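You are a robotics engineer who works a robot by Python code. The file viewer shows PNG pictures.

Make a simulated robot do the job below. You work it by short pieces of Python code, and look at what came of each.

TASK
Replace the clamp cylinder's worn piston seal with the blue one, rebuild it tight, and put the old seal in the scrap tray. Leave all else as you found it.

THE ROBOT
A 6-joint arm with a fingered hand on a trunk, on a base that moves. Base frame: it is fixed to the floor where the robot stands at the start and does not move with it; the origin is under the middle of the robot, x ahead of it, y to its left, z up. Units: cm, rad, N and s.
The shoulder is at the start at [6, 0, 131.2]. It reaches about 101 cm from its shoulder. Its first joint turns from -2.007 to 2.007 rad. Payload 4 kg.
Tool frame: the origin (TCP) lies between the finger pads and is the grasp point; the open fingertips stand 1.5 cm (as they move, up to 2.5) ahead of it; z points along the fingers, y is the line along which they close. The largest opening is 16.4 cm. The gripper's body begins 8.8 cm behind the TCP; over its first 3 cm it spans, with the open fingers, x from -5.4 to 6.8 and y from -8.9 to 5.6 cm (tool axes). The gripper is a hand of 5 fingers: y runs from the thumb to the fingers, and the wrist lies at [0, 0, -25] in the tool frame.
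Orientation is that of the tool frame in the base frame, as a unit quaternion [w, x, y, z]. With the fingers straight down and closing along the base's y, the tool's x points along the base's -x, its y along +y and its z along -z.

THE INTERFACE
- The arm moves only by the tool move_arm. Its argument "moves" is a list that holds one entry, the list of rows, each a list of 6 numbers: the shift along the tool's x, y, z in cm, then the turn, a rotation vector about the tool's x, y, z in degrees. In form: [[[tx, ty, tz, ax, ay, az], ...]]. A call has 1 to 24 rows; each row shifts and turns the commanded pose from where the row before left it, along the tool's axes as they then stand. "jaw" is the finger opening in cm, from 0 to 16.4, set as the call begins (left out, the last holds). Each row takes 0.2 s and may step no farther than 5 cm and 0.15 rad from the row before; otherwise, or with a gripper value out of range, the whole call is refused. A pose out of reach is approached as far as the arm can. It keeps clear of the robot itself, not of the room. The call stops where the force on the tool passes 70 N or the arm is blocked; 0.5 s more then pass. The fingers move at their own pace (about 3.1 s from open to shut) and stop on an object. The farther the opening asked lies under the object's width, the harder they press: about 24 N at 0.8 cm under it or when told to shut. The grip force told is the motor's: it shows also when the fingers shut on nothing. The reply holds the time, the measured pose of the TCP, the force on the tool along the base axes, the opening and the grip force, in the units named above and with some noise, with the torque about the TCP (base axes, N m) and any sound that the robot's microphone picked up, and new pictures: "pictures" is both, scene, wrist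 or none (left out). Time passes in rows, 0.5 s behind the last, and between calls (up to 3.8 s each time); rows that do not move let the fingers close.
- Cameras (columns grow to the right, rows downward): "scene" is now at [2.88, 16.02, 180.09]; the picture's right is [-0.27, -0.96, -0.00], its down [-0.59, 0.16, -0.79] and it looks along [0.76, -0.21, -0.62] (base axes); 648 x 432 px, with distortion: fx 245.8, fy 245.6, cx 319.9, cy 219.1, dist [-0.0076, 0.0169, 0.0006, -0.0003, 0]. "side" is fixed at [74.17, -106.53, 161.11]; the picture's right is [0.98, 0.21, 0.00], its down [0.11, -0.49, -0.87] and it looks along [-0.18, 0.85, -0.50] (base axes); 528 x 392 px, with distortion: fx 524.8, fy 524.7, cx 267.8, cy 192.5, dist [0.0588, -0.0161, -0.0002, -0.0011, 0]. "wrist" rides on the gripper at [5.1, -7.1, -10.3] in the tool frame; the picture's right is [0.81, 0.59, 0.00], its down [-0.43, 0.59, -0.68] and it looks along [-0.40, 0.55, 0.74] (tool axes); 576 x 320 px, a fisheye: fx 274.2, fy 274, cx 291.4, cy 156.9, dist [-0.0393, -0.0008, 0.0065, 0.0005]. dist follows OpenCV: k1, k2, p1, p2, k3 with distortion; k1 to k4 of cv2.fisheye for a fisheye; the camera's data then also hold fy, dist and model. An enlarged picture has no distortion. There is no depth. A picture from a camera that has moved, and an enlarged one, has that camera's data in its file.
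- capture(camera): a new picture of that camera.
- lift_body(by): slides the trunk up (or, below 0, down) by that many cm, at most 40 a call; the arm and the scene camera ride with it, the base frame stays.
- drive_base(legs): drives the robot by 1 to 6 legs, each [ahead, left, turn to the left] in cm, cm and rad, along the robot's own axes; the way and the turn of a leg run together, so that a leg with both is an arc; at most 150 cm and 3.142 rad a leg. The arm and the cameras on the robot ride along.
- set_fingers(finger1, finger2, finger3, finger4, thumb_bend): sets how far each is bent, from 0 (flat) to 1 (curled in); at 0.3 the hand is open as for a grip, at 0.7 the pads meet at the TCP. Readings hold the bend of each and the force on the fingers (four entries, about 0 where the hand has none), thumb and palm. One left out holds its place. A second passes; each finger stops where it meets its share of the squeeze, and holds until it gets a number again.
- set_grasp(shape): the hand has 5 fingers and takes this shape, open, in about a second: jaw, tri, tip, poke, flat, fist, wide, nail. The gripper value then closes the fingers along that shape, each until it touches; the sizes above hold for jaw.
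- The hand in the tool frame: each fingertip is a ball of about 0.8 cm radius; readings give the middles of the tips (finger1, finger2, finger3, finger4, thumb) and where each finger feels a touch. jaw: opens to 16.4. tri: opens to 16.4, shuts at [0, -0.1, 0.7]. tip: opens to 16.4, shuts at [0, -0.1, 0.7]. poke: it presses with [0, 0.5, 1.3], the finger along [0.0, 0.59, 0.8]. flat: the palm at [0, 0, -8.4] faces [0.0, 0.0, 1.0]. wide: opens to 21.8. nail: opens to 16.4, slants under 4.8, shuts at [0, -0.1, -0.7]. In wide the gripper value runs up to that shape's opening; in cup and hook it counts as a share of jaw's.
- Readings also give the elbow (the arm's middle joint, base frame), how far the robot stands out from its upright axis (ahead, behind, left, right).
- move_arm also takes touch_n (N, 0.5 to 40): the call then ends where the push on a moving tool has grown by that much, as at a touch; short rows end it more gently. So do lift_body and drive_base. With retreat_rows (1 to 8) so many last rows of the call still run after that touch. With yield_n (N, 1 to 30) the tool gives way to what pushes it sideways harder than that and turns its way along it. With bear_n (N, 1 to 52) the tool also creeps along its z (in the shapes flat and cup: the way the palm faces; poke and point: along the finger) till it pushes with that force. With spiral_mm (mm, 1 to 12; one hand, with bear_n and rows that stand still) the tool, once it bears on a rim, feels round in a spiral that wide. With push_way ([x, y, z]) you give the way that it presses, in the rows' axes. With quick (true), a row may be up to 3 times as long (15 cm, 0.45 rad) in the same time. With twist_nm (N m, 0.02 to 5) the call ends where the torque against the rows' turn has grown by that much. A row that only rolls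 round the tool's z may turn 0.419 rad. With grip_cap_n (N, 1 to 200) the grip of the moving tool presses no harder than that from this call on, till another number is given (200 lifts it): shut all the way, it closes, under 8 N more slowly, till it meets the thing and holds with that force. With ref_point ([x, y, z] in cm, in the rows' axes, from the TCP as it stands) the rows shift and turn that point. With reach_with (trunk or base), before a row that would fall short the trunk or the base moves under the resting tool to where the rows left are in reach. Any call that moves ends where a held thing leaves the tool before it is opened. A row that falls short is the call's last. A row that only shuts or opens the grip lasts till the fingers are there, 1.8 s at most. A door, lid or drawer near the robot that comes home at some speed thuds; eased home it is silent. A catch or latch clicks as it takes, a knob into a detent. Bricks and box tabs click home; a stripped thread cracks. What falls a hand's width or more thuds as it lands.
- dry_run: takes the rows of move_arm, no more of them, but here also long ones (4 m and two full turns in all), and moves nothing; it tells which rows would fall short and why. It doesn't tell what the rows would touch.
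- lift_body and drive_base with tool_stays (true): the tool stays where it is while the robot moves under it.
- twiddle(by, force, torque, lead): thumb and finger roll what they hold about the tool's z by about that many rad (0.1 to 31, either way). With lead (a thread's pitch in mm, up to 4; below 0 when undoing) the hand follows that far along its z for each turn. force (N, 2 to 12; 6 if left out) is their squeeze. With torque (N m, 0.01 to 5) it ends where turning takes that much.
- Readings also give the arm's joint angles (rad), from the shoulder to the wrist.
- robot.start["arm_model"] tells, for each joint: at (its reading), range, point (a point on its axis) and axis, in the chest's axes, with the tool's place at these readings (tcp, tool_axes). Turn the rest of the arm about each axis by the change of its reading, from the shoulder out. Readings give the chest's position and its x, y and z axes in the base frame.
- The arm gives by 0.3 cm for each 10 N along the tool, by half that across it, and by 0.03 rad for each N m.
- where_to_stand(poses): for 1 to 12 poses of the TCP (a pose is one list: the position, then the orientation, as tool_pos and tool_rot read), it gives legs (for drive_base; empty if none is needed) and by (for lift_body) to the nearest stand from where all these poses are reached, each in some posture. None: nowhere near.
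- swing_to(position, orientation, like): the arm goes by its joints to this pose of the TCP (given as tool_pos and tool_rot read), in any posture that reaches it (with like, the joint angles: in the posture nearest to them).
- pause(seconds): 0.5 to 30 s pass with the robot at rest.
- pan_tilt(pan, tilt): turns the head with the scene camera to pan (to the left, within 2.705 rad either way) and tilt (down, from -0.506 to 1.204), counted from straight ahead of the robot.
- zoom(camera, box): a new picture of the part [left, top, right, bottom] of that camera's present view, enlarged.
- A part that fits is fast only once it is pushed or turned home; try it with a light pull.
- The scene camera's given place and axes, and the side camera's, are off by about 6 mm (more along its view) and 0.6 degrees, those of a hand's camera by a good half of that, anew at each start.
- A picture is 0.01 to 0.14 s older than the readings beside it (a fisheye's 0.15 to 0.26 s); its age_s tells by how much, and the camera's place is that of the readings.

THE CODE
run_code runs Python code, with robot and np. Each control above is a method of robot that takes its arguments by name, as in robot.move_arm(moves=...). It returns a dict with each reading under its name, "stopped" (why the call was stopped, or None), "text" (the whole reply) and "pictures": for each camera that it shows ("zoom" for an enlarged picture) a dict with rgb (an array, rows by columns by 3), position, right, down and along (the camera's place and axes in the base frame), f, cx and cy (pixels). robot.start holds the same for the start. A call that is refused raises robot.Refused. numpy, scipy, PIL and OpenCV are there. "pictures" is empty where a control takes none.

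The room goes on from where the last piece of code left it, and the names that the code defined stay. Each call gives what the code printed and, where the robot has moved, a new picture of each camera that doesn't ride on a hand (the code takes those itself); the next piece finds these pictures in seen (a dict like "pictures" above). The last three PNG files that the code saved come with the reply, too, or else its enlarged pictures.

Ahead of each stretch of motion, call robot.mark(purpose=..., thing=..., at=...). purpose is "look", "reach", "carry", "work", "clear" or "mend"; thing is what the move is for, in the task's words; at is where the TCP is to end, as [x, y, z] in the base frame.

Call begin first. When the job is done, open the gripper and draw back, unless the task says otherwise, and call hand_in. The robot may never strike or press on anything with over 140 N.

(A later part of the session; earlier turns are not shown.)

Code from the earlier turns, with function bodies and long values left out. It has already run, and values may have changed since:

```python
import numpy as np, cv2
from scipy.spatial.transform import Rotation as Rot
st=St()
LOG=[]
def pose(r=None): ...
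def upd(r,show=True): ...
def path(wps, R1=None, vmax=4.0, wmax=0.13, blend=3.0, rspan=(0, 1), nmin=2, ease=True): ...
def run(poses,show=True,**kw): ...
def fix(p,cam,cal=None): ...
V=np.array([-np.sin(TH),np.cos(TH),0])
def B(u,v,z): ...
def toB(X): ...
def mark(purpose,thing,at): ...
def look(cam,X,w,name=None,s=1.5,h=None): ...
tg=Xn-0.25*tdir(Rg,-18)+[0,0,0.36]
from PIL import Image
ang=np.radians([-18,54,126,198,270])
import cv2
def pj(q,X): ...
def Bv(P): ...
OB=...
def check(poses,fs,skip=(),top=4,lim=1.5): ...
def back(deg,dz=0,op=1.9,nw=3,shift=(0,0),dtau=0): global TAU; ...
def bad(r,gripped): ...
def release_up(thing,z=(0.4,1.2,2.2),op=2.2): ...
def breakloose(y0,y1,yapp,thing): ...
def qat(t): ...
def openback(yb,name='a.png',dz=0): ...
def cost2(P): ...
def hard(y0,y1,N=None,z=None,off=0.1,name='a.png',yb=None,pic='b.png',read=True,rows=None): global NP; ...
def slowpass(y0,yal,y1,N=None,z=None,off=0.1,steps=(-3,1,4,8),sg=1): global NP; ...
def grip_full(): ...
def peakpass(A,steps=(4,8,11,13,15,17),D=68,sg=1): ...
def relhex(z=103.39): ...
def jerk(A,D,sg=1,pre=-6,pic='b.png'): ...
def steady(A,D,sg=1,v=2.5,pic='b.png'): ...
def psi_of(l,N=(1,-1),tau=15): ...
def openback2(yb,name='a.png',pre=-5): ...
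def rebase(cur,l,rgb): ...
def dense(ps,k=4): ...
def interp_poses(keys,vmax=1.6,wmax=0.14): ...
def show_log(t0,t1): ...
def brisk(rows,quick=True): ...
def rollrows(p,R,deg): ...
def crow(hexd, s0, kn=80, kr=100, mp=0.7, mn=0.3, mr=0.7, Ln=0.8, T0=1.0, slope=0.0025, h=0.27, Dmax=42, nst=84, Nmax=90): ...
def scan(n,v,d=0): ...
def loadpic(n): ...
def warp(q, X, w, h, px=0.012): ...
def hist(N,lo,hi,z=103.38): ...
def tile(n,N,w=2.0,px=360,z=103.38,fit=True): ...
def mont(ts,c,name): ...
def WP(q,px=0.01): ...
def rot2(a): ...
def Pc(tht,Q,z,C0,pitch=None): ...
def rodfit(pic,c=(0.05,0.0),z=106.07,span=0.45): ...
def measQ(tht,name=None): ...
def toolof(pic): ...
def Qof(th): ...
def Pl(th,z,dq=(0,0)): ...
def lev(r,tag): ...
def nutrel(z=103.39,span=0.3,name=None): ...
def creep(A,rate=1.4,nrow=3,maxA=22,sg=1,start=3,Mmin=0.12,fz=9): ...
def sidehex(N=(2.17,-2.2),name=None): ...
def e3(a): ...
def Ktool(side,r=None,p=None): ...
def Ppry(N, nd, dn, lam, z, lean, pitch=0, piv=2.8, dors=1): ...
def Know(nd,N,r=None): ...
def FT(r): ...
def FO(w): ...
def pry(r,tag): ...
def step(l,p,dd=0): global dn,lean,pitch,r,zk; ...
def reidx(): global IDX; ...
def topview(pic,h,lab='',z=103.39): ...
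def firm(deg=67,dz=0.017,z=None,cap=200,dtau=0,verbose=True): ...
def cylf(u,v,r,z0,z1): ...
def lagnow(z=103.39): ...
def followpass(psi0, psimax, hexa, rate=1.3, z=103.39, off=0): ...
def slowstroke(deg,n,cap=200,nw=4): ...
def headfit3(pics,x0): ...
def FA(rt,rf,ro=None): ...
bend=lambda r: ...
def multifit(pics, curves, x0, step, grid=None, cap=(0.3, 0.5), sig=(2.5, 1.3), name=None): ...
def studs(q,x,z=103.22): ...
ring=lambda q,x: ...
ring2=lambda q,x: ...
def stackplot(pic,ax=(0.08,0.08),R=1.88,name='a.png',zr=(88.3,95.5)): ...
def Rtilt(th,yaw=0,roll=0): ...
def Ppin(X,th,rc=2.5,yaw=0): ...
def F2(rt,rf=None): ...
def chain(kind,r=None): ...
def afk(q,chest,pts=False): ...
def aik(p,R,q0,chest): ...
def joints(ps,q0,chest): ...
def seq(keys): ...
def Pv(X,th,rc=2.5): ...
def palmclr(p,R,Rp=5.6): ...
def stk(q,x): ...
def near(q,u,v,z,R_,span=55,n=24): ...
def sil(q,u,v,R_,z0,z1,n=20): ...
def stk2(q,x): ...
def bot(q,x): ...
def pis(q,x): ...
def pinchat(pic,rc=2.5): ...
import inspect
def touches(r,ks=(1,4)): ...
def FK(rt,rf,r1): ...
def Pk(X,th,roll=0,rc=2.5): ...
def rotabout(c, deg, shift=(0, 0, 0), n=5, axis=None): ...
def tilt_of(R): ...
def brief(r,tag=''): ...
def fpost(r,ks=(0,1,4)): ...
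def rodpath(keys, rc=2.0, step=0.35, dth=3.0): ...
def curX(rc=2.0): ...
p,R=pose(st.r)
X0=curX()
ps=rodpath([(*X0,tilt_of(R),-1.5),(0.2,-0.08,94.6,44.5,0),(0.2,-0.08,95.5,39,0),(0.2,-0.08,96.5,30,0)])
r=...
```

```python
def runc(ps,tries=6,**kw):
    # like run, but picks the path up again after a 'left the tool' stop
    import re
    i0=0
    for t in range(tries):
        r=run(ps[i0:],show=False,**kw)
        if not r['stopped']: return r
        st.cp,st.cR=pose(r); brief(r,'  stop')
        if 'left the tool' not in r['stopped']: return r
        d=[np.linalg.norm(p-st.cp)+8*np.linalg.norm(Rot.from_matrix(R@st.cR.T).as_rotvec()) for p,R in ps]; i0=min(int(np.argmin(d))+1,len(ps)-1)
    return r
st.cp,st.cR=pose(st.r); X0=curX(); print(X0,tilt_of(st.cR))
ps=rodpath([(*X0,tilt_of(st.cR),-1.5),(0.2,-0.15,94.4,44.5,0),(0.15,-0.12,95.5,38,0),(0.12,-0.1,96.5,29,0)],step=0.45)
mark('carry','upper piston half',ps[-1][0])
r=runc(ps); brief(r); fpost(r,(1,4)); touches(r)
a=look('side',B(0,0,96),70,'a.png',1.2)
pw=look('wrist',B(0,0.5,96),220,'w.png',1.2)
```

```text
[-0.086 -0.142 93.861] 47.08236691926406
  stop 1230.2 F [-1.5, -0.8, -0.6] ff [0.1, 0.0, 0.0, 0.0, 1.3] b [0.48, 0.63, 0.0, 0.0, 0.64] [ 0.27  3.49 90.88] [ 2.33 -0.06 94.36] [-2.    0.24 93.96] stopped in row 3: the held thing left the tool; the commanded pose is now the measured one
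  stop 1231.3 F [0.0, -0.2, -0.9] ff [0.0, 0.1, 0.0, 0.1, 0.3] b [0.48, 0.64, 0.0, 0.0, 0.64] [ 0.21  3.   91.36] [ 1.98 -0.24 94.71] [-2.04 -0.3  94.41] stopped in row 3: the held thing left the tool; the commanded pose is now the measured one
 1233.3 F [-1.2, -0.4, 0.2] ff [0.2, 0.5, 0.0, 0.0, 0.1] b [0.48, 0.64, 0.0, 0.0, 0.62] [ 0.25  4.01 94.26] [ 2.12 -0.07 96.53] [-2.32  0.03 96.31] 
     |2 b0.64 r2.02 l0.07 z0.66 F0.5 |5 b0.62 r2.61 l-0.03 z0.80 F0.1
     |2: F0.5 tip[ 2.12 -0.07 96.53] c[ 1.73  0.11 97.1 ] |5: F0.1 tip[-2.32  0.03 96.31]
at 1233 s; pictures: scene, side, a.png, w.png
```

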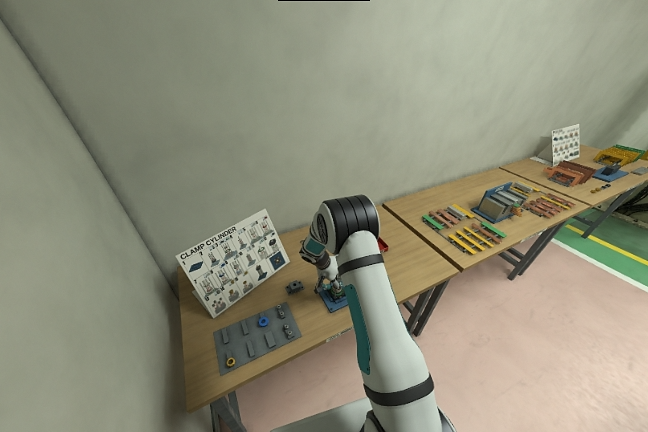

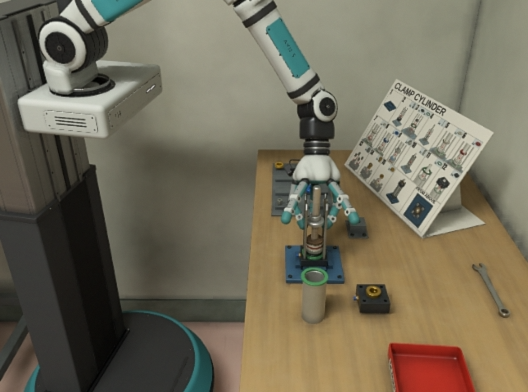

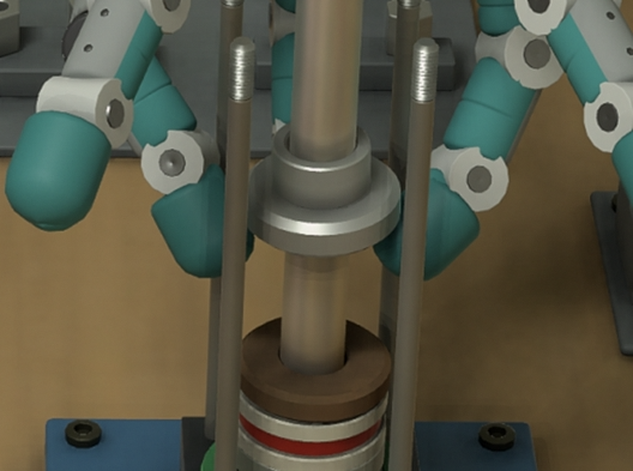

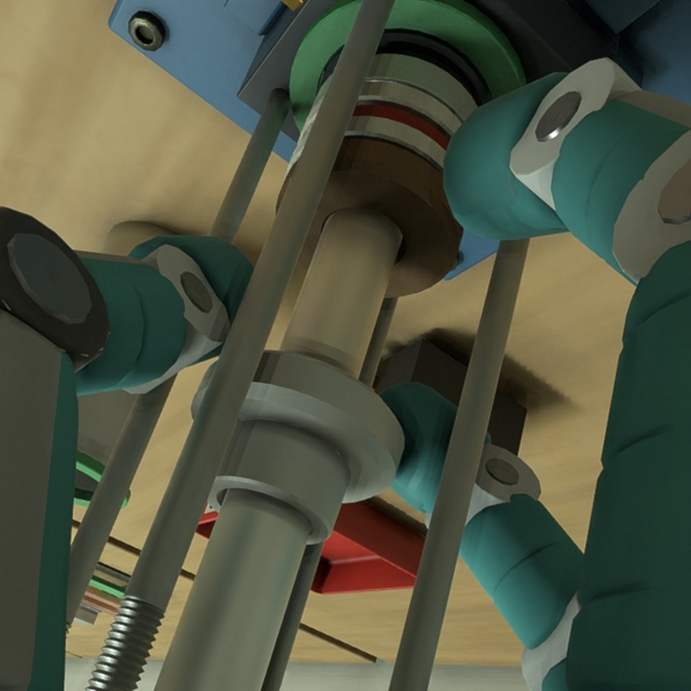

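```python
ps=rodpath([(0.12,-0.1,96.5,29,0),(0.08,-0.08,97.5,18,0),(0.05,-0.05,98.5,6,0),(0.05,-0.02,99.0,0,0)],step=0.45)
mark('carry','upper piston half',ps[-1][0])
r=runc(ps); brief(r); fpost(r,(1,4)); touches(r)
a=look('side',B(0,0,99),70,'a.png',1.2)
pw=look('wrist',B(0,0.0,99),220,'w.png',1.2)
print(toB(st.cp))
# nail-shape postures seen so far
rows=[(r['grip_width'],r['fingertips']) for r in LOG if r['shape']=='nail' and max(r['finger forces'])<0.3]
for w in (1.5,2.0,2.5,3.0,3.5,4.0,4.5,5.0):
    c=min(rows,key=lambda x:abs(x[0]-w)); print(c[0],[ (round(np.hypot(*c[1][k][:2]),2),c[1][k][2]) for k in (1,2,4)],c[1][1],c[1][4])
```

```text
1235.9 F [-0.5, 1.7, 0.1] ff [0.1, 0.4, 0.1, 0.1, 0.6] b [0.48, 0.64, 0.0, 0.0, 0.63] [ 0.1   4.53 98.95] [ 1.98 -0.14 98.97] [-2.03  0.   99.04] 
     |2 b0.64 r2.02 l0.07 z0.66 F0.4 |5 b0.63 r2.18 l0.05 z0.61 F0.6
     |2: F0.4 tip[ 1.98 -0.14 98.97] c[ 1.82  0.11 99.76] |5: F0.6 tip[-2.03  0.   99.04] c[-1.77  0.05 99.98]
[ 0.05  -0.638 99.7  ]
1.7 [(np.float64(1.72), -0.74), (np.float64(1.72), -0.68), (np.float64(1.61), -0.78)] [1.02, 1.38, -0.74] [0.02, -1.61, -0.78]
2.0 [(np.float64(1.75), -0.75), (np.float64(1.67), -0.81), (np.float64(1.82), -0.83)] [1.06, 1.39, -0.75] [0.02, -1.82, -0.83]
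2.56 [(np.float64(2.07), -0.76), (np.float64(2.08), -0.79), (np.float64(2.12), -0.73)] [1.21, 1.68, -0.76] [0.02, -2.12, -0.73]
2.58 [(np.float64(2.15), -0.64), (np.float64(2.08), -0.79), (np.float64(2.12), -0.73)] [1.33, 1.69, -0.64] [0.02, -2.12, -0.73]
2.58 [(np.float64(2.15), -0.64), (np.float64(2.08), -0.79), (np.float64(2.12), -0.73)] [1.33, 1.69, -0.64] [0.02, -2.12, -0.73]
2.58 [(np.float64(2.15), -0.64), (np.float64(2.08), -0.79), (np.float64(2.12), -0.73)] [1.33, 1.69, -0.64] [0.02, -2.12, -0.73]
2.58 [(np.float64(2.15), -0.64), (np.float64(2.08), -0.79), (np.float64(2.12), -0.73)] [1.33, 1.69, -0.64] [0.02, -2.12, -0.73]
7.32 [(np.float64(4.62), 0.73), (np.float64(4.57), 0.56), (np.float64(4.51), 0.66)] [2.76, 3.7, 0.73] [-0.02, -4.51, 0.66]
at 1236 s; pictures: scene, side, a.png, w.png
```

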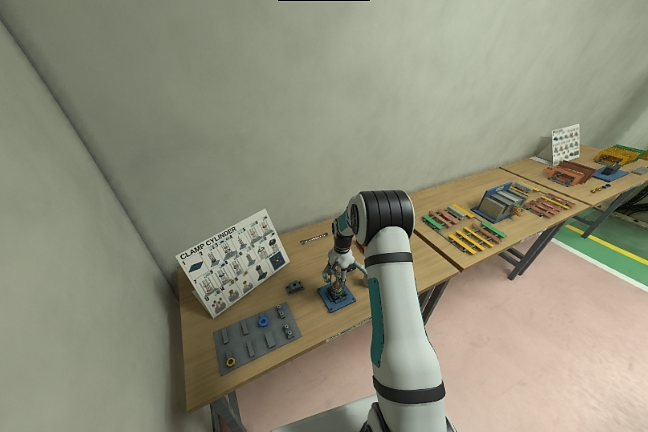

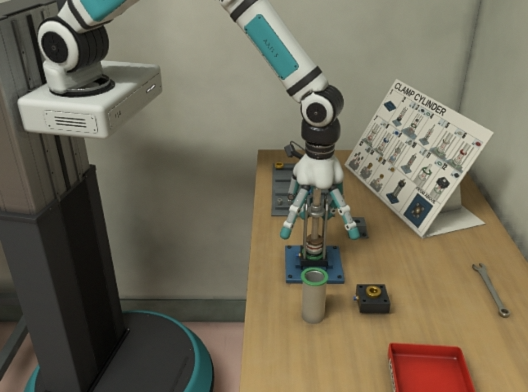

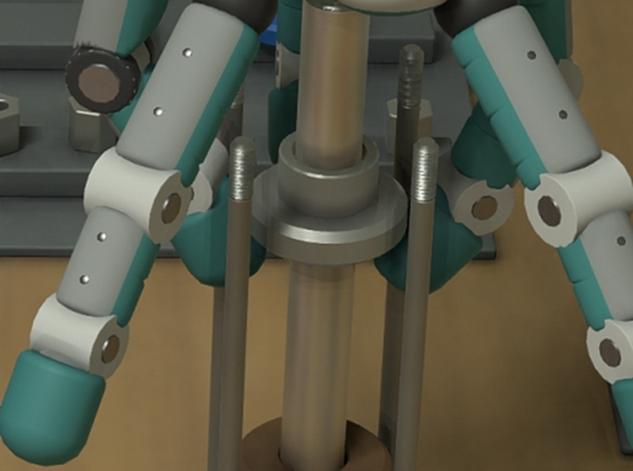

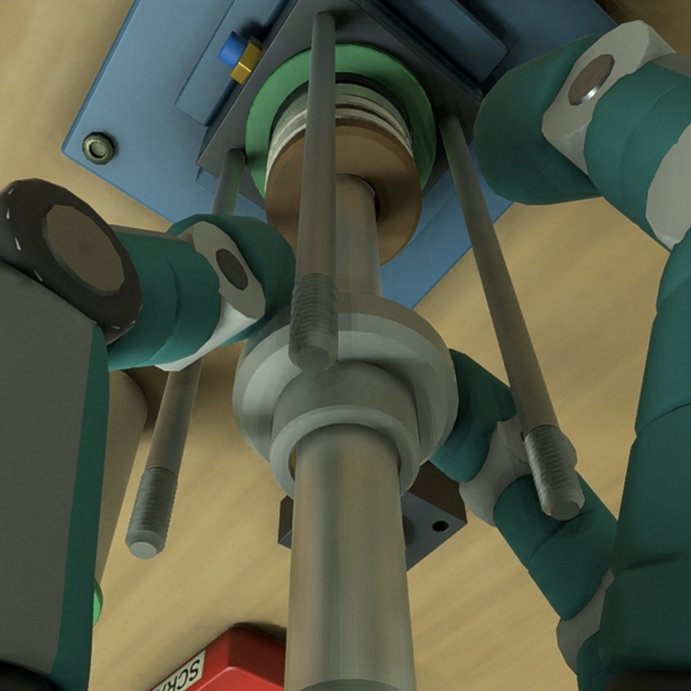

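```python
r=robot.set_fingers(finger3=bend(4.8),finger4=bend(4.8),finger1=bend(3.4)); upd(r,False); brief(r); fpost(r,range(5))
P=Pk((0.05,-0.02,104.35),0,0,2.0); mark('carry','upper piston half',P[0])
r=runc(path([P[0]],P[1],vmax=0.7)); brief(r); fpost(r,range(5)); touches(r,range(5))
a=look('side',B(0,0,104),70,'a.png',1.2)
pw=look('wrist',B(0,0.0,105),220,'w.png',1.2)
```

```text
1237.2 F [-0.8, 0.5, -0.3] ff [0.0, 0.4, 0.0, 0.1, 0.6] b [0.57, 0.64, 0.37, 0.37, 0.64] [-0.    2.84 99.12] [ 2.01 -0.2  99.09] [-2.06  0.06 98.87] 
     |1 b0.57 r3.49 l-0.04 z0.59 F0.0 |2 b0.64 r2.01 l0.18 z0.60 F0.4 |3 b0.37 r7.55 l-0.02 z1.00 F0.0 |4 b0.37 r7.52 l0.04 z0.97 F0.1 |5 b0.64 r2.22 l0.04 z0.83 F0.6
  stop 1238.1 F [0.3, 0.5, -0.2] ff [0.0, 0.3, 0.0, 0.0, 0.4] b [0.57, 0.64, 0.45, 0.46, 0.63] [-0.01  2.92 99.12] [ 1.93  0.13 98.91] [-2.21  0.17 99.06] stopped in row 2: the held thing left the tool; the commanded pose is now the measured one
  stop 1239.7 F [0.5, 0.5, 0.4] ff [0.0, 0.5, 0.0, 0.0, 0.6] b [0.57, 0.63, 0.5, 0.5, 0.63] [  0.     2.81 101.48] [  2.18  -0.22 101.28] [ -2.2    0.07 101.42] stopped in row 6: the held thing left the tool; the commanded pose is now the measured one
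  stop 1241.3 F [0.5, 0.6, 0.2] ff [0.0, 0.6, 0.0, 0.0, 0.2] b [0.57, 0.64, 0.5, 0.5, 0.63] [ -0.1    2.88 103.98] [  2.07  -0.02 103.9 ] [ -2.19   0.06 104.  ] stopped in row 6: the held thing left the tool; the commanded pose is now the measured one
 1242.2 F [-0.1, 0.2, 0.4] ff [0.0, 0.2, 0.0, 0.0, 0.4] b [0.57, 0.64, 0.5, 0.5, 0.63] [ -0.05   2.82 104.51] [  2.03  -0.49 104.53] [ -1.85  -0.03 104.41] 
     |1 b0.57 r3.49 l-0.04 z0.59 F0.0 |2 b0.64 r1.98 l0.46 z0.54 F0.2 |3 b0.5 r4.85 l0.02 z0.64 F0.0 |4 b0.5 r4.85 l-0.01 z0.59 F0.0 |5 b0.63 r1.97 l0.04 z0.67 F0.4
     |1: F0.0 tip[ -0.05   2.82 104.51] |2: F0.2 tip[  2.03  -0.49 104.53] |3: F0.0 tip[  2.86  -4.59 104.39] |4: F0.0 tip[ -2.81  -4.62 104.46] |5: F0.4 tip[ -1.85  -0.03 104.41] c[ -1.66   0.03 105.46]
at 1243 s; pictures: scene, side, a.png, w.png
```

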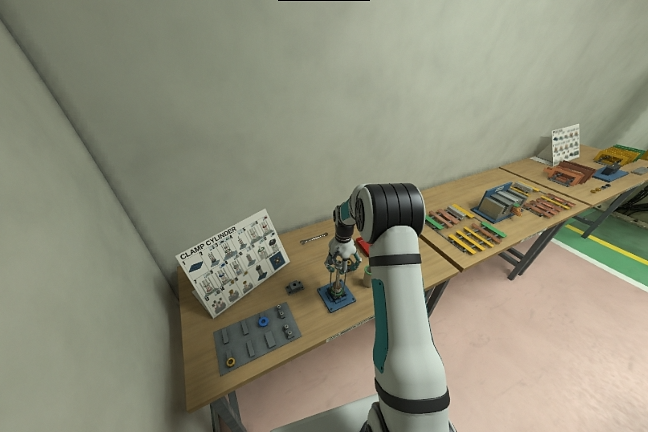

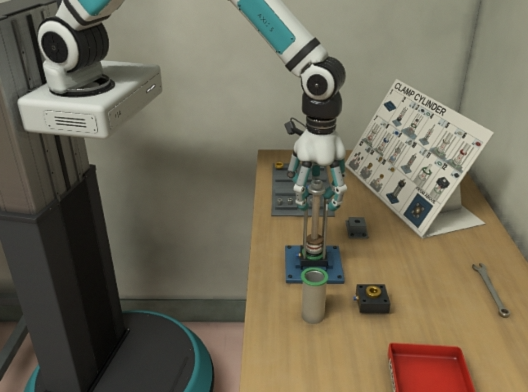

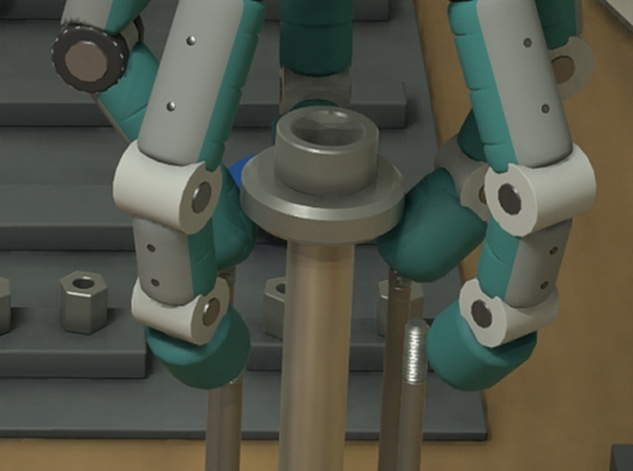

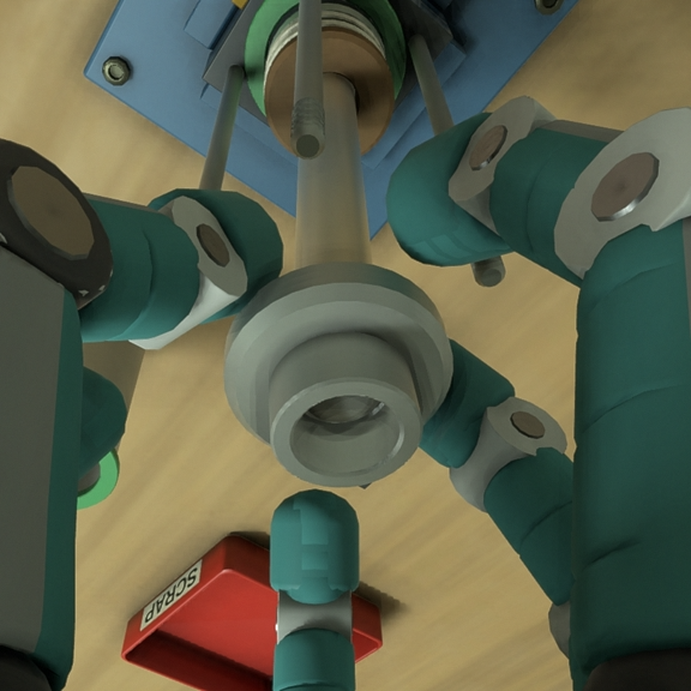

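```python
r=robot.set_fingers(finger3=bend(1.85),finger4=bend(1.85),finger1=bend(2.5)); upd(r,False); brief(r); fpost(r,range(5))
r=robot.pause(seconds=0.6); upd(r,False); brief(r); fpost(r,range(5)); touches(r,range(5))
a=look('side',B(0,0,104),70,'a.png',1.2)
pw=look('wrist',B(0,0.0,105),220,'w.png',1.2)
```

```text
1244.0 F [0.4, -0.9, -0.1] ff [0.0, 0.1, 0.1, 0.0, 0.4] b [0.61, 0.64, 0.61, 0.61, 0.63] [ -0.1    2.01 104.48] [  1.92  -0.   104.53] [ -2.21   0.03 104.48] 
     |1 b0.61 r2.65 l-0.10 z0.59 F0.0 |2 b0.64 r2.02 l-0.00 z0.52 F0.1 |3 b0.61 r2.60 l-0.01 z0.89 F0.1 |4 b0.61 r2.44 l-0.05 z0.76 F0.0 |5 b0.63 r2.31 l-0.04 z0.58 F0.4
 1244.7 F [0.4, 0.1, -0.3] ff [0.0, 0.1, 0.1, 0.0, 0.3] b [0.61, 0.64, 0.64, 0.64, 0.63] [ -0.1    2.01 104.48] [  2.01  -0.05 104.47] [ -2.1    0.03 104.31] 
     |1 b0.61 r2.65 l-0.10 z0.59 F0.0 |2 b0.64 r2.09 l0.07 z0.58 F0.1 |3 b0.64 r2.03 l-0.07 z0.61 F0.1 |4 b0.64 r2.13 l-0.11 z0.70 F0.0 |5 b0.63 r2.21 l0.00 z0.75 F0.3
at 1245 s; pictures: scene, side, a.png, w.png
```

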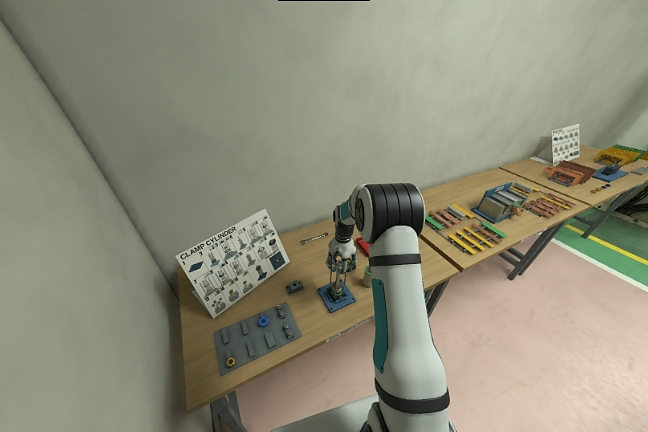

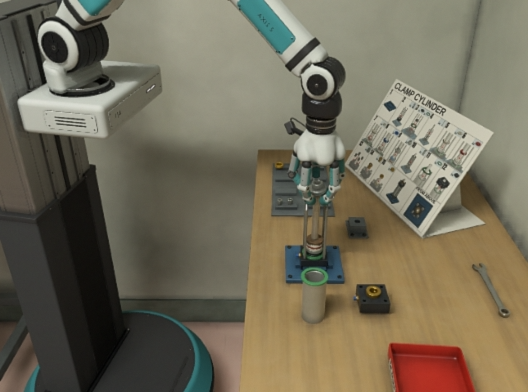

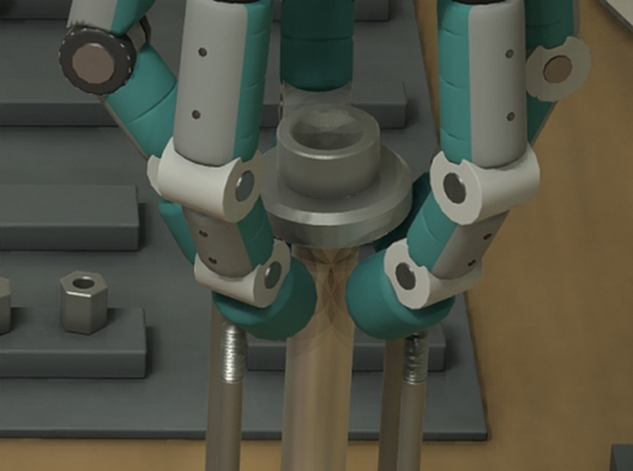

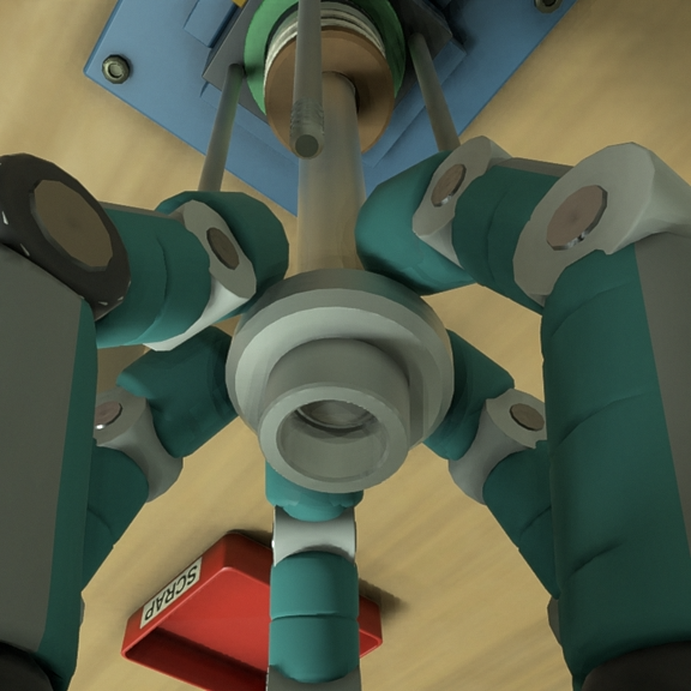

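```python
p1=st.cp+0.45*V; mark('carry','upper piston half',p1+np.array([0,0,4.0]))
r=runc(path([p1],vmax=0.25,ease=False)); brief(r)
r=robot.set_fingers(finger1=bend(1.95)); upd(r,False); fpost(r,range(5))
r=runc(path([p1+np.array([0,0,4.0])],vmax=0.8)); brief(r); fpost(r,range(5)); touches(r,range(5))
a=look('side',B(0,0,108),70,'a.png',1.2)
pw=look('wrist',st.cp,220,'w.png',1.2)
```

```text
1245.6 F [0.5, 0.3, -0.1] ff [0.0, 0.1, 0.1, 0.0, 0.2] b [0.61, 0.64, 0.64, 0.64, 0.63] [  0.     2.48 104.47] [  2.12   0.42 104.46] [ -1.94   0.5  104.38] 
     |1 b0.64 r2.20 l-0.01 z0.66 F0.2 |2 b0.64 r2.09 l0.07 z0.58 F0.1 |3 b0.64 r2.03 l-0.07 z0.61 F0.1 |4 b0.64 r2.13 l-0.11 z0.70 F0.0 |5 b0.63 r2.16 l0.01 z0.67 F0.2
 1248.2 F [0.5, -0.5, 0.1] ff [0.2, 0.1, 0.1, 0.1, 0.1] b [0.64, 0.64, 0.64, 0.64, 0.63] [  0.12   2.08 108.39] [  2.15   0.46 108.45] [ -1.91   0.54 108.37] 
     |1 b0.64 r2.20 l-0.01 z0.66 F0.2 |2 b0.64 r2.09 l0.07 z0.58 F0.1 |3 b0.64 r2.03 l-0.07 z0.61 F0.1 |4 b0.64 r2.13 l-0.11 z0.70 F0.1 |5 b0.63 r2.16 l0.01 z0.67 F0.1
at 1248 s; pictures: scene, side, a.png, w.png
```

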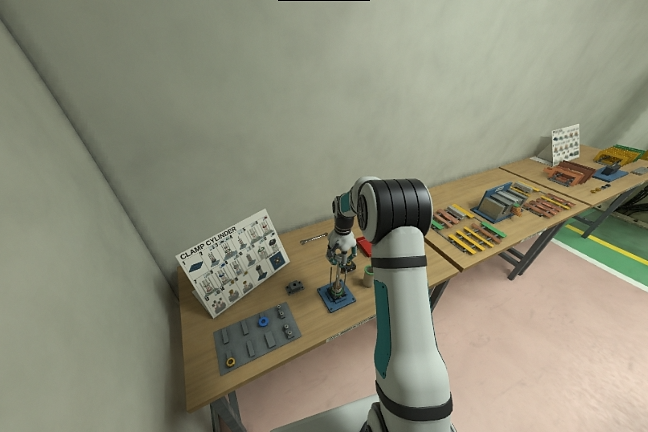

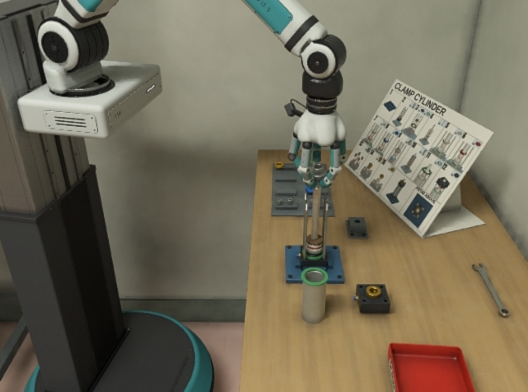

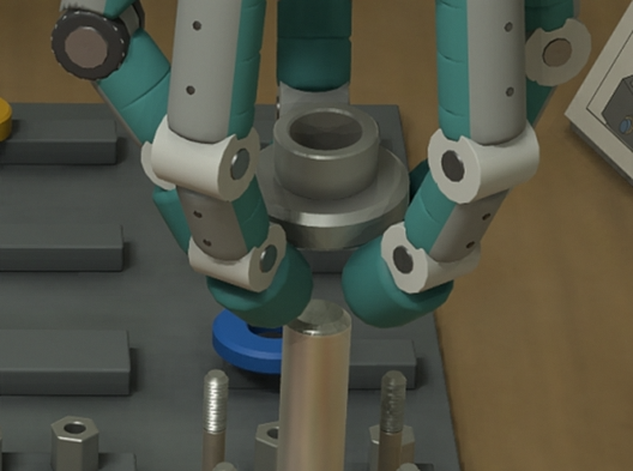

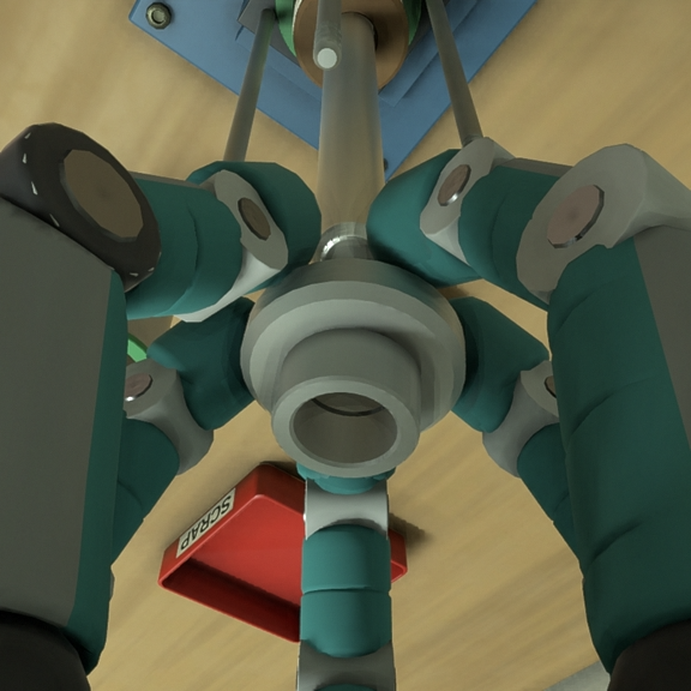

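```python
vs=np.arange(20,52,0.05)
for nm,u in (('N',-6),('F',3)):
    for k in range(4):
        d=OB[f'rib{nm}{k}'](Bv(np.c_[np.full_like(vs,u),vs,np.full_like(vs,85.7)])); w=vs[d<=0]; print(nm,k,w.min().round(2),w.max().round(2))
tg=B(-6,39.8,91.0); mark('carry','upper piston half',B(-6,39.8,86.7))
ps=path([B(-0.8,6,109.3),B(-5.6,37,95),tg],vmax=3.0,blend=[5,4])
check(ps,[chain('tip',2.1)]*5)
r=runc(ps); brief(r)
pw=look('wrist',B(-6,40,86.2),260,'w.png',1.4)
a=look('side',B(-6,40,88),60,'a.png',1.2)
b=look('scene',B(-6,40,88),50,'b.png',1.2)
```

```text
Traceback (most recent call last):
  File "code344", line 4, in <module>
    d=OB[f'rib{nm}{k}'](Bv(np.c_[np.full_like(vs,u),vs,np.full_like(vs,85.7)])); w=vs[d<=0]; print(nm,k,w.min().round(2),w.max().round(2))
                                                                                                        ~~~~~^^
ValueError: zero-size array to reduction operation minimum which has no identity
at 1248 s; pictures: none, as the robot has not moved
```

```python
vs=np.arange(20,52,0.05)
for nm,u in (('N',-6),('F',3)):
    for k in range(4):
        d=OB[f'rib{nm}{k}'](np.c_[np.full_like(vs,u),vs,np.full_like(vs,85.7)]); w=vs[d<=0]; print(nm,k,w.min().round(2),w.max().round(2))
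tg=B(-6,39.8,91.0); mark('carry','upper piston half',B(-6,39.8,86.7))
ps=path([B(-0.8,6,109.3),B(-5.6,37,95),tg],vmax=3.0,blend=[5,4])
assert check(ps,[chain('tip',2.1)]*5)>0.8
r=runc(ps); brief(r)
pw=look('wrist',B(-6,40,86.2),260,'w.png',1.4)
a=look('side',B(-6,40,88),60,'a.png',1.2)
b=look('scene',B(-6,40,88),50,'b.png',1.2)
```

```text
N 0 23.75 26.2
N 1 31.25 33.7
N 2 39.25 40.7
N 3 46.8 48.25
F 0 24.25 25.7
F 1 31.75 33.2
F 2 39.25 40.7
F 3 46.8 48.25
  clear: > 1.5
 1252.3 F [-0.3, 0.7, -0.3] ff [0.1, 0.2, 0.1, 0.1, 0.1] b [0.64, 0.64, 0.64, 0.64, 0.63] [-6.22 42.1  90.33] [-4.23 40.62 90.34] [-8.29 40.7  90.27]
at 1252 s; pictures: scene, side, w.png, a.png, b.png
```

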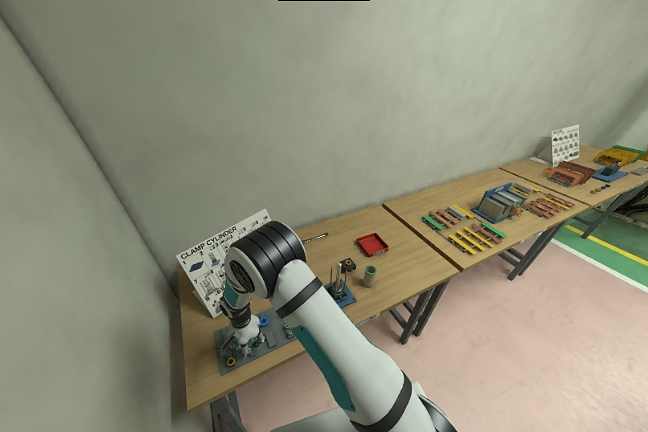

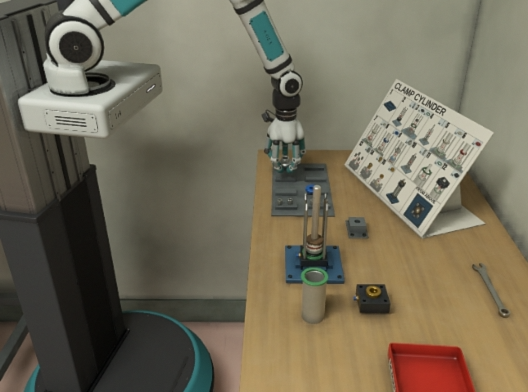

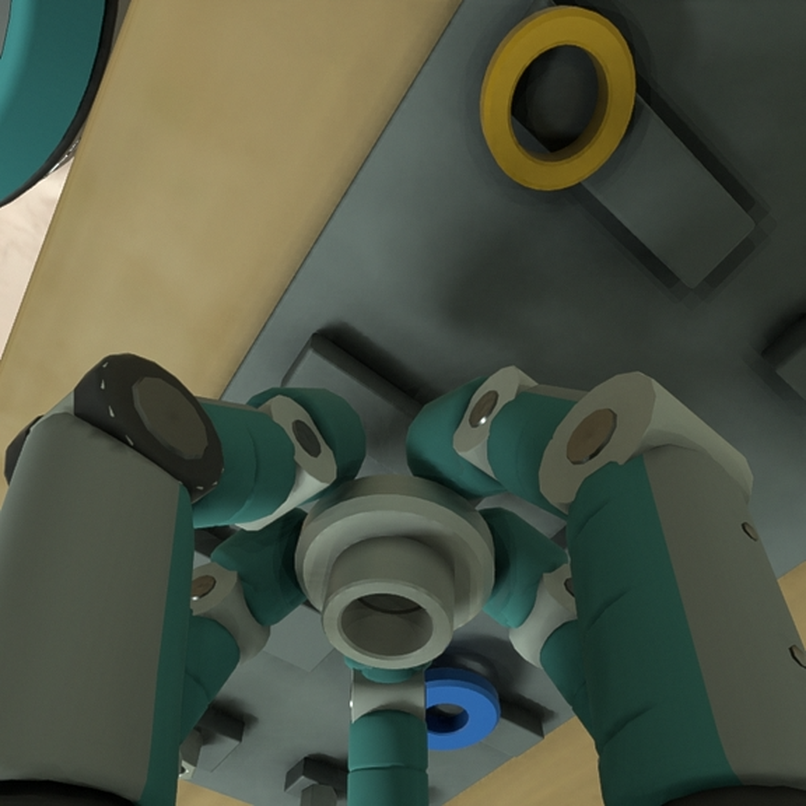

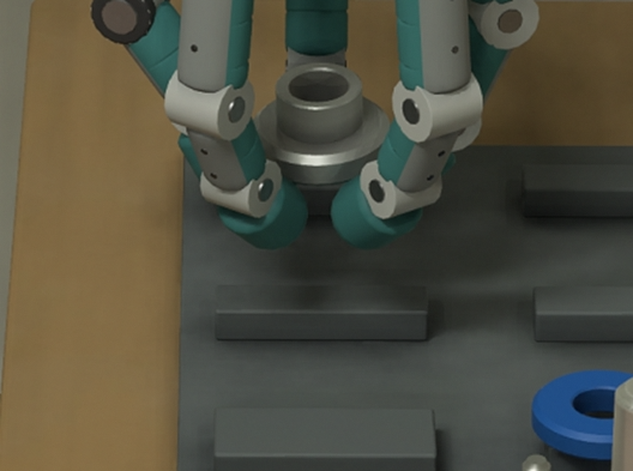

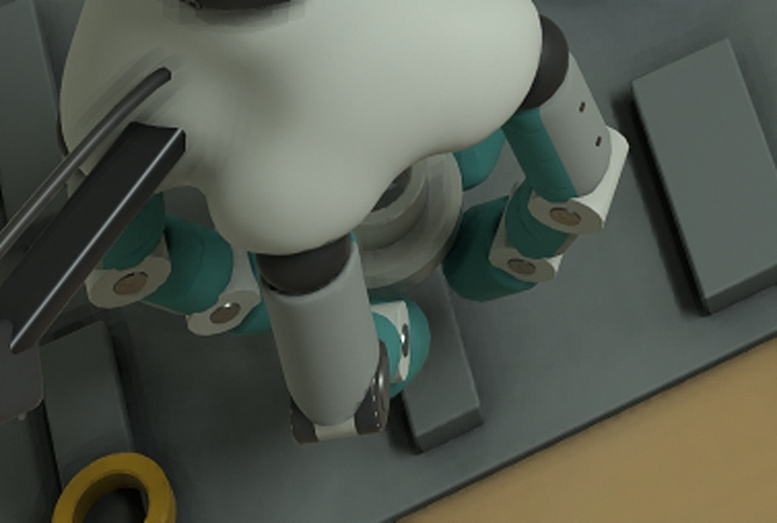

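```python
def topdown(pic,z,u0,u1,v0,v1,s=50,name=None):
    q=fix(pic,pic['cam']); us=np.arange(u0,u1,1/s); vs=np.arange(v1,v0,-1/s)
    G=np.stack(np.broadcast_arrays(us[None,:],vs[:,None],z),-1); uv=pj(q,Bv(G.reshape(-1,3))).reshape(len(vs),len(us),2).astype(np.float32)
    im=np.ascontiguousarray(cv2.remap(pic['rgb'],uv[...,0],uv[...,1],cv2.INTER_CUBIC))
    for u in range(int(np.ceil(u0)),int(np.ceil(u1))):
        for v in range(int(np.ceil(v0)),int(np.ceil(v1))):
            x,y=int(round((u-u0)*s)),int(round((v1-v)*s)); cv2.drawMarker(im,(x,y),(255,255,0),0,5,1)
        cv2.putText(im,str(u),(int((u-u0)*s)+2,12),0,0.4,(255,255,0),1)
    for v in range(int(np.ceil(v0)),int(np.ceil(v1))): cv2.putText(im,str(v),(2,int((v1-v)*s)-2),0,0.4,(255,255,0),1)
    if name: Image.fromarray(im).save(name)
    return im
im=topdown(pw,86.25,-11,0,37,50,60); im=np.clip(im.astype(float)*1.6,0,255).astype(np.uint8); Image.fromarray(im).save('a.png')
```

```text
at 1252 s; pictures: a.png
```

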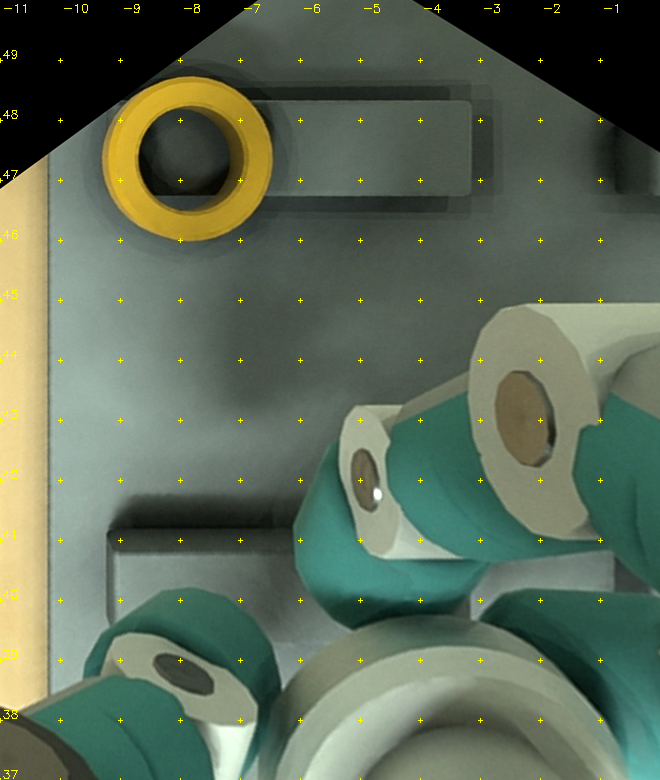

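```python
tg=B(-5.95,39.7,86.72); mark('carry','upper piston half',tg)
r=runc(path([B(-5.95,39.7,88.1)],vmax=1.2)); brief(r)
r=robot.set_fingers(finger2=bend(4.9),thumb_bend=bend(4.9)); upd(r,False); fpost(r,range(5))
r=runc(path([tg],vmax=0.4),touch_n=2.5); brief(r); fpost(r,range(5)); touches(r,range(5))
pw=look('wrist',B(-6,40,87),200,'w.png',1.2)
a=look('side',B(-6,40,87),50,'a.png',1.2)
```

```text
1253.4 F [0.6, -0.4, -1.0] ff [0.1, 0.1, 0.1, 0.1, 0.2] b [0.64, 0.64, 0.64, 0.64, 0.63] [-6.01 41.92 87.44] [-4.02 40.45 87.45] [-8.08 40.53 87.38] 
     |1 b0.64 r2.06 l0.03 z0.60 F0.2 |2 b0.52 r4.63 l-0.04 z0.75 F0.1 |3 b0.64 r2.03 l-0.07 z0.61 F0.0 |4 b0.64 r2.13 l-0.11 z0.70 F0.1 |5 b0.5 r4.87 l-0.01 z0.76 F0.1
  stop 1256.3 F [0.5, 0.0, 1.0] ff [0.2, 0.5, 0.1, 0.8, 0.0] b [0.64, 0.5, 0.64, 0.64, 0.5] [-6.12 42.05 86.4 ] [-1.48 41.54 86.24] [-10.78  41.46  86.24] stopped in row 6: the force on the tool changed by as much as was asked; the commanded pose now lies on the row's line, as far along as the tool got
 1256.3 F [0.5, 0.0, 1.0] ff [0.2, 0.5, 0.1, 0.8, 0.0] b [0.64, 0.5, 0.64, 0.64, 0.5] [-6.12 42.05 86.4 ] [-1.48 41.54 86.24] [-10.78  41.46  86.24] stopped in row 6: the force on the tool changed by as much as was asked; the commanded pose now lies on the row's line, as far along as the tool got
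     |1 b0.64 r2.06 l0.03 z0.60 F0.2 |2 b0.5 r4.91 l-0.02 z0.75 F0.5 |3 b0.64 r2.03 l-0.07 z0.61 F0.1 |4 b0.64 r1.94 l0.01 z0.66 F0.8 |5 b0.5 r4.87 l-0.01 z0.76 F0.0
     |1: F0.2 tip[-6.12 42.05 86.4 ] |2: F0.5 tip[-1.48 41.54 86.24] c[-1.35 41.45 85.42] |3: F0.1 tip[-4.88 38.39 86.37] |4: F0.8 tip[-7.28 38.42 86.33] c[-7.17 38.44 85.61] |5: F0.0 tip[-10.78  41.46  86.24]
at 1256 s; pictures: scene, side, w.png, a.png
```

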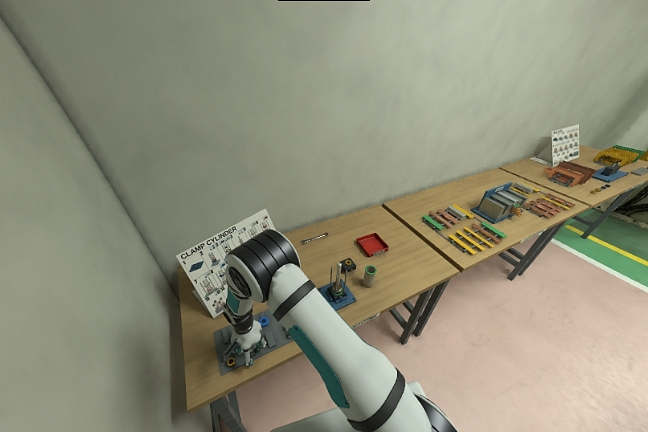

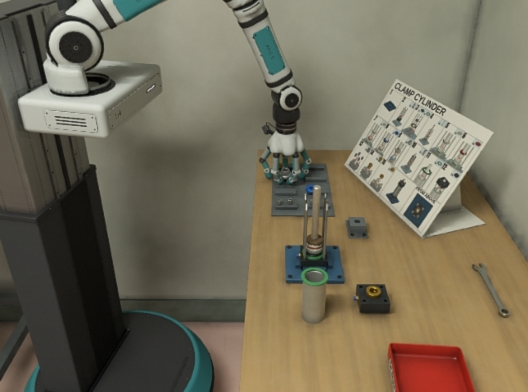

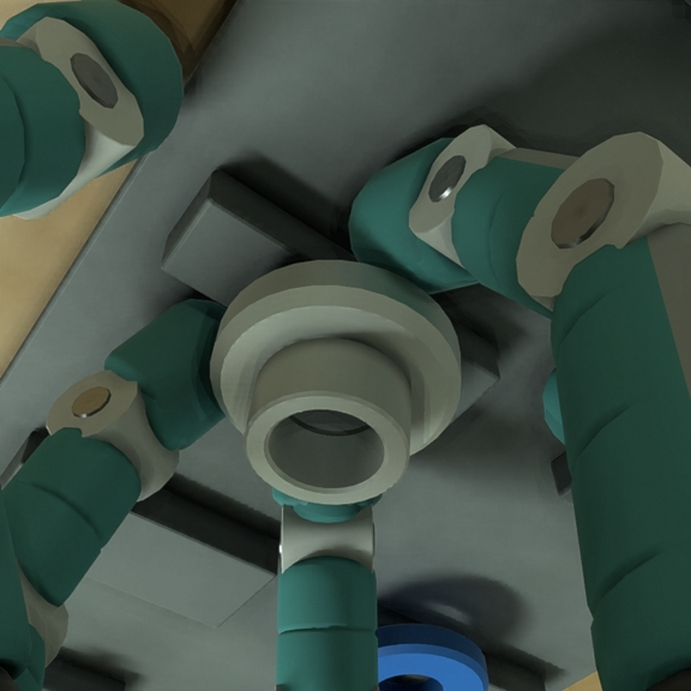

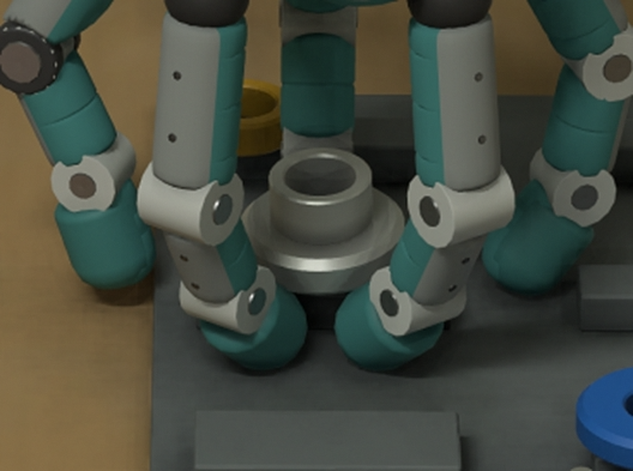

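```python
mark('clear','upper piston half',st.cp)
r=robot.set_fingers(finger1=bend(2.5),finger3=bend(2.5),finger4=bend(2.5)); upd(r,False); fpost(r,range(5))
r=robot.set_fingers(finger1=bend(3.6),finger3=bend(3.6),finger4=bend(3.6)); upd(r,False); fpost(r,range(5))
pw=look('wrist',B(-6,40,87),200,'w.png',1.2)
a=look('side',B(-6,40,87),50,'a.png',1.2)
```

```text
|1 b0.61 r2.60 l0.02 z0.68 F0.1 |2 b0.5 r4.87 l0.02 z0.60 F0.0 |3 b0.61 r2.65 l0.05 z0.78 F0.0 |4 b0.62 r2.55 l0.04 z0.67 F0.0 |5 b0.5 r4.87 l-0.01 z0.76 F0.0
     |1 b0.56 r3.63 l-0.02 z0.68 F0.0 |2 b0.5 r4.96 l0.07 z0.66 F0.5 |3 b0.56 r3.72 l-0.01 z0.48 F0.1 |4 b0.56 r3.52 l-0.07 z0.59 F0.1 |5 b0.5 r4.87 l-0.01 z0.76 F0.0
at 1259 s; pictures: scene, side, w.png, a.png
```

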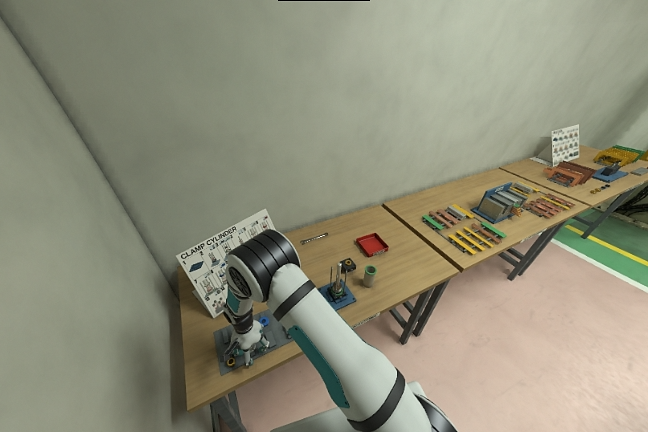

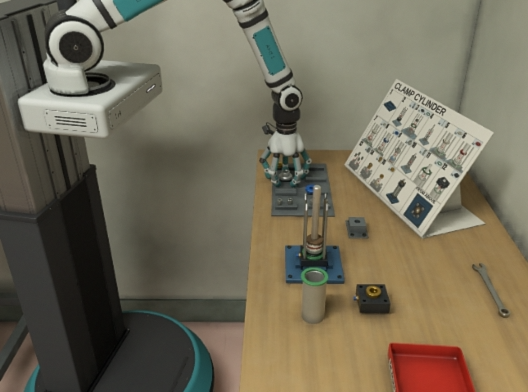

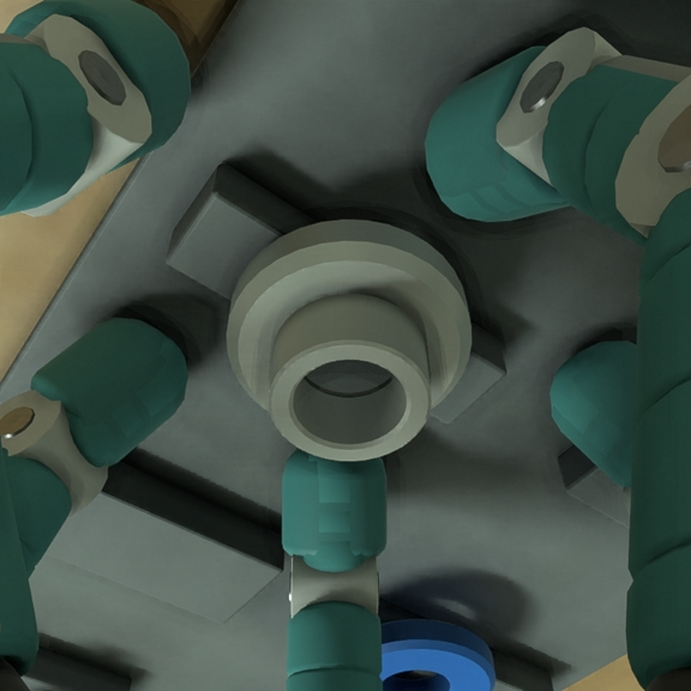

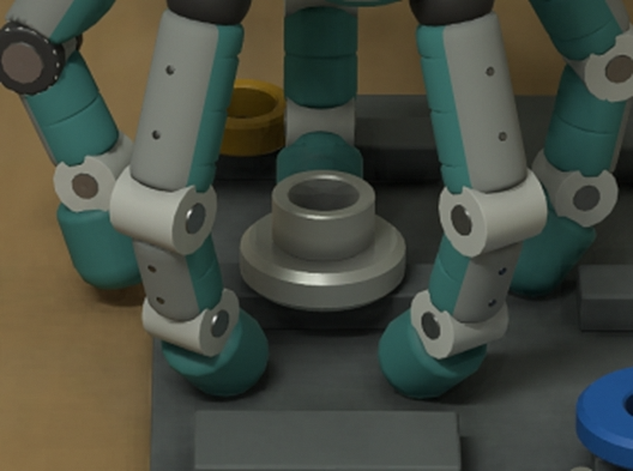

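```python
im=topdown(pw,88.45,-9,-3,37,43,100); Image.fromarray(np.clip(im.astype(float)*1.3,0,255).astype(np.uint8)).save('a.png')
```

```text
at 1259 s; pictures: a.png
```

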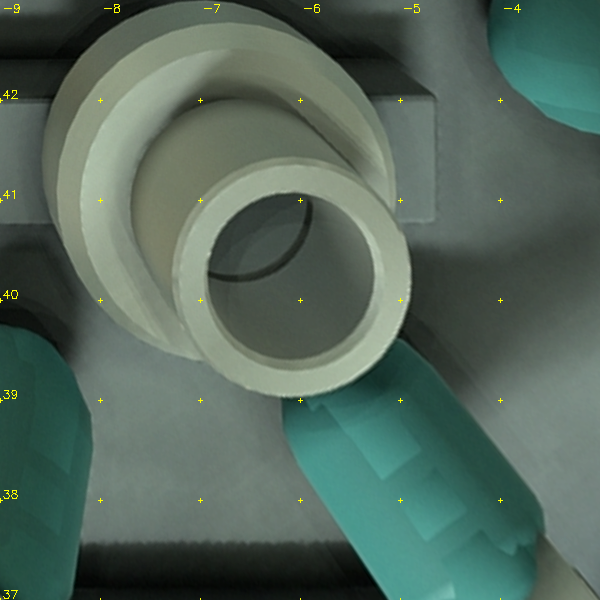

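```python
HALFP=np.array([-6.09,40.22]); OB['half']=cylf(HALFP[0],HALFP[1],1.87,86.25,88.45) if 'z0' in inspect.signature(cylf).parameters or len(inspect.signature(cylf).parameters)==5 else None
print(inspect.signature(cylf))
PF=Pk((-0.1,0.25,92.5),46,0); print(toB(PF[0]))
pre=PF[0]-3.6*PF[1][:,2]
sp,sR=st.cp.copy(),st.cR.copy()
st.cp=B(-5.9,39.2,92.0)
ps=path([B(-4,30,101),pre+4*V+np.array([0,0,3.0]),pre],PF[1],vmax=3.0,blend=[5,3],rspan=(0.1,0.85))
st.cp=sp
fsA=F2(4.6,4.6)
check(ps,fsA,top=6,skip=('collar',)); print([palmclr(*p).min() for p in ps[-5:]])
st.cp=pre; st.cR=PF[1]; ps2=path([PF[0]],PF[1],vmax=0.8); check(ps2,fsA,top=8,skip=('collar',)); st.cp,st.cR=sp,sR
print(np.nanmin(joints(ps,np.array(st.r['joint angles']),np.array(st.r['chest position'])),0).round(2))
```

```text
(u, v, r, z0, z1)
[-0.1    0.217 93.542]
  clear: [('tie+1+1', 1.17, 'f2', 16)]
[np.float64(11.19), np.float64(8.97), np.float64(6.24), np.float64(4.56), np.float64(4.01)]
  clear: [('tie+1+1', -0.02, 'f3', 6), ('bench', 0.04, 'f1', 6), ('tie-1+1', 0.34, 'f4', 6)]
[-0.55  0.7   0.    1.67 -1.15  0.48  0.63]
at 1259 s; pictures: none, as the robot has not moved
```

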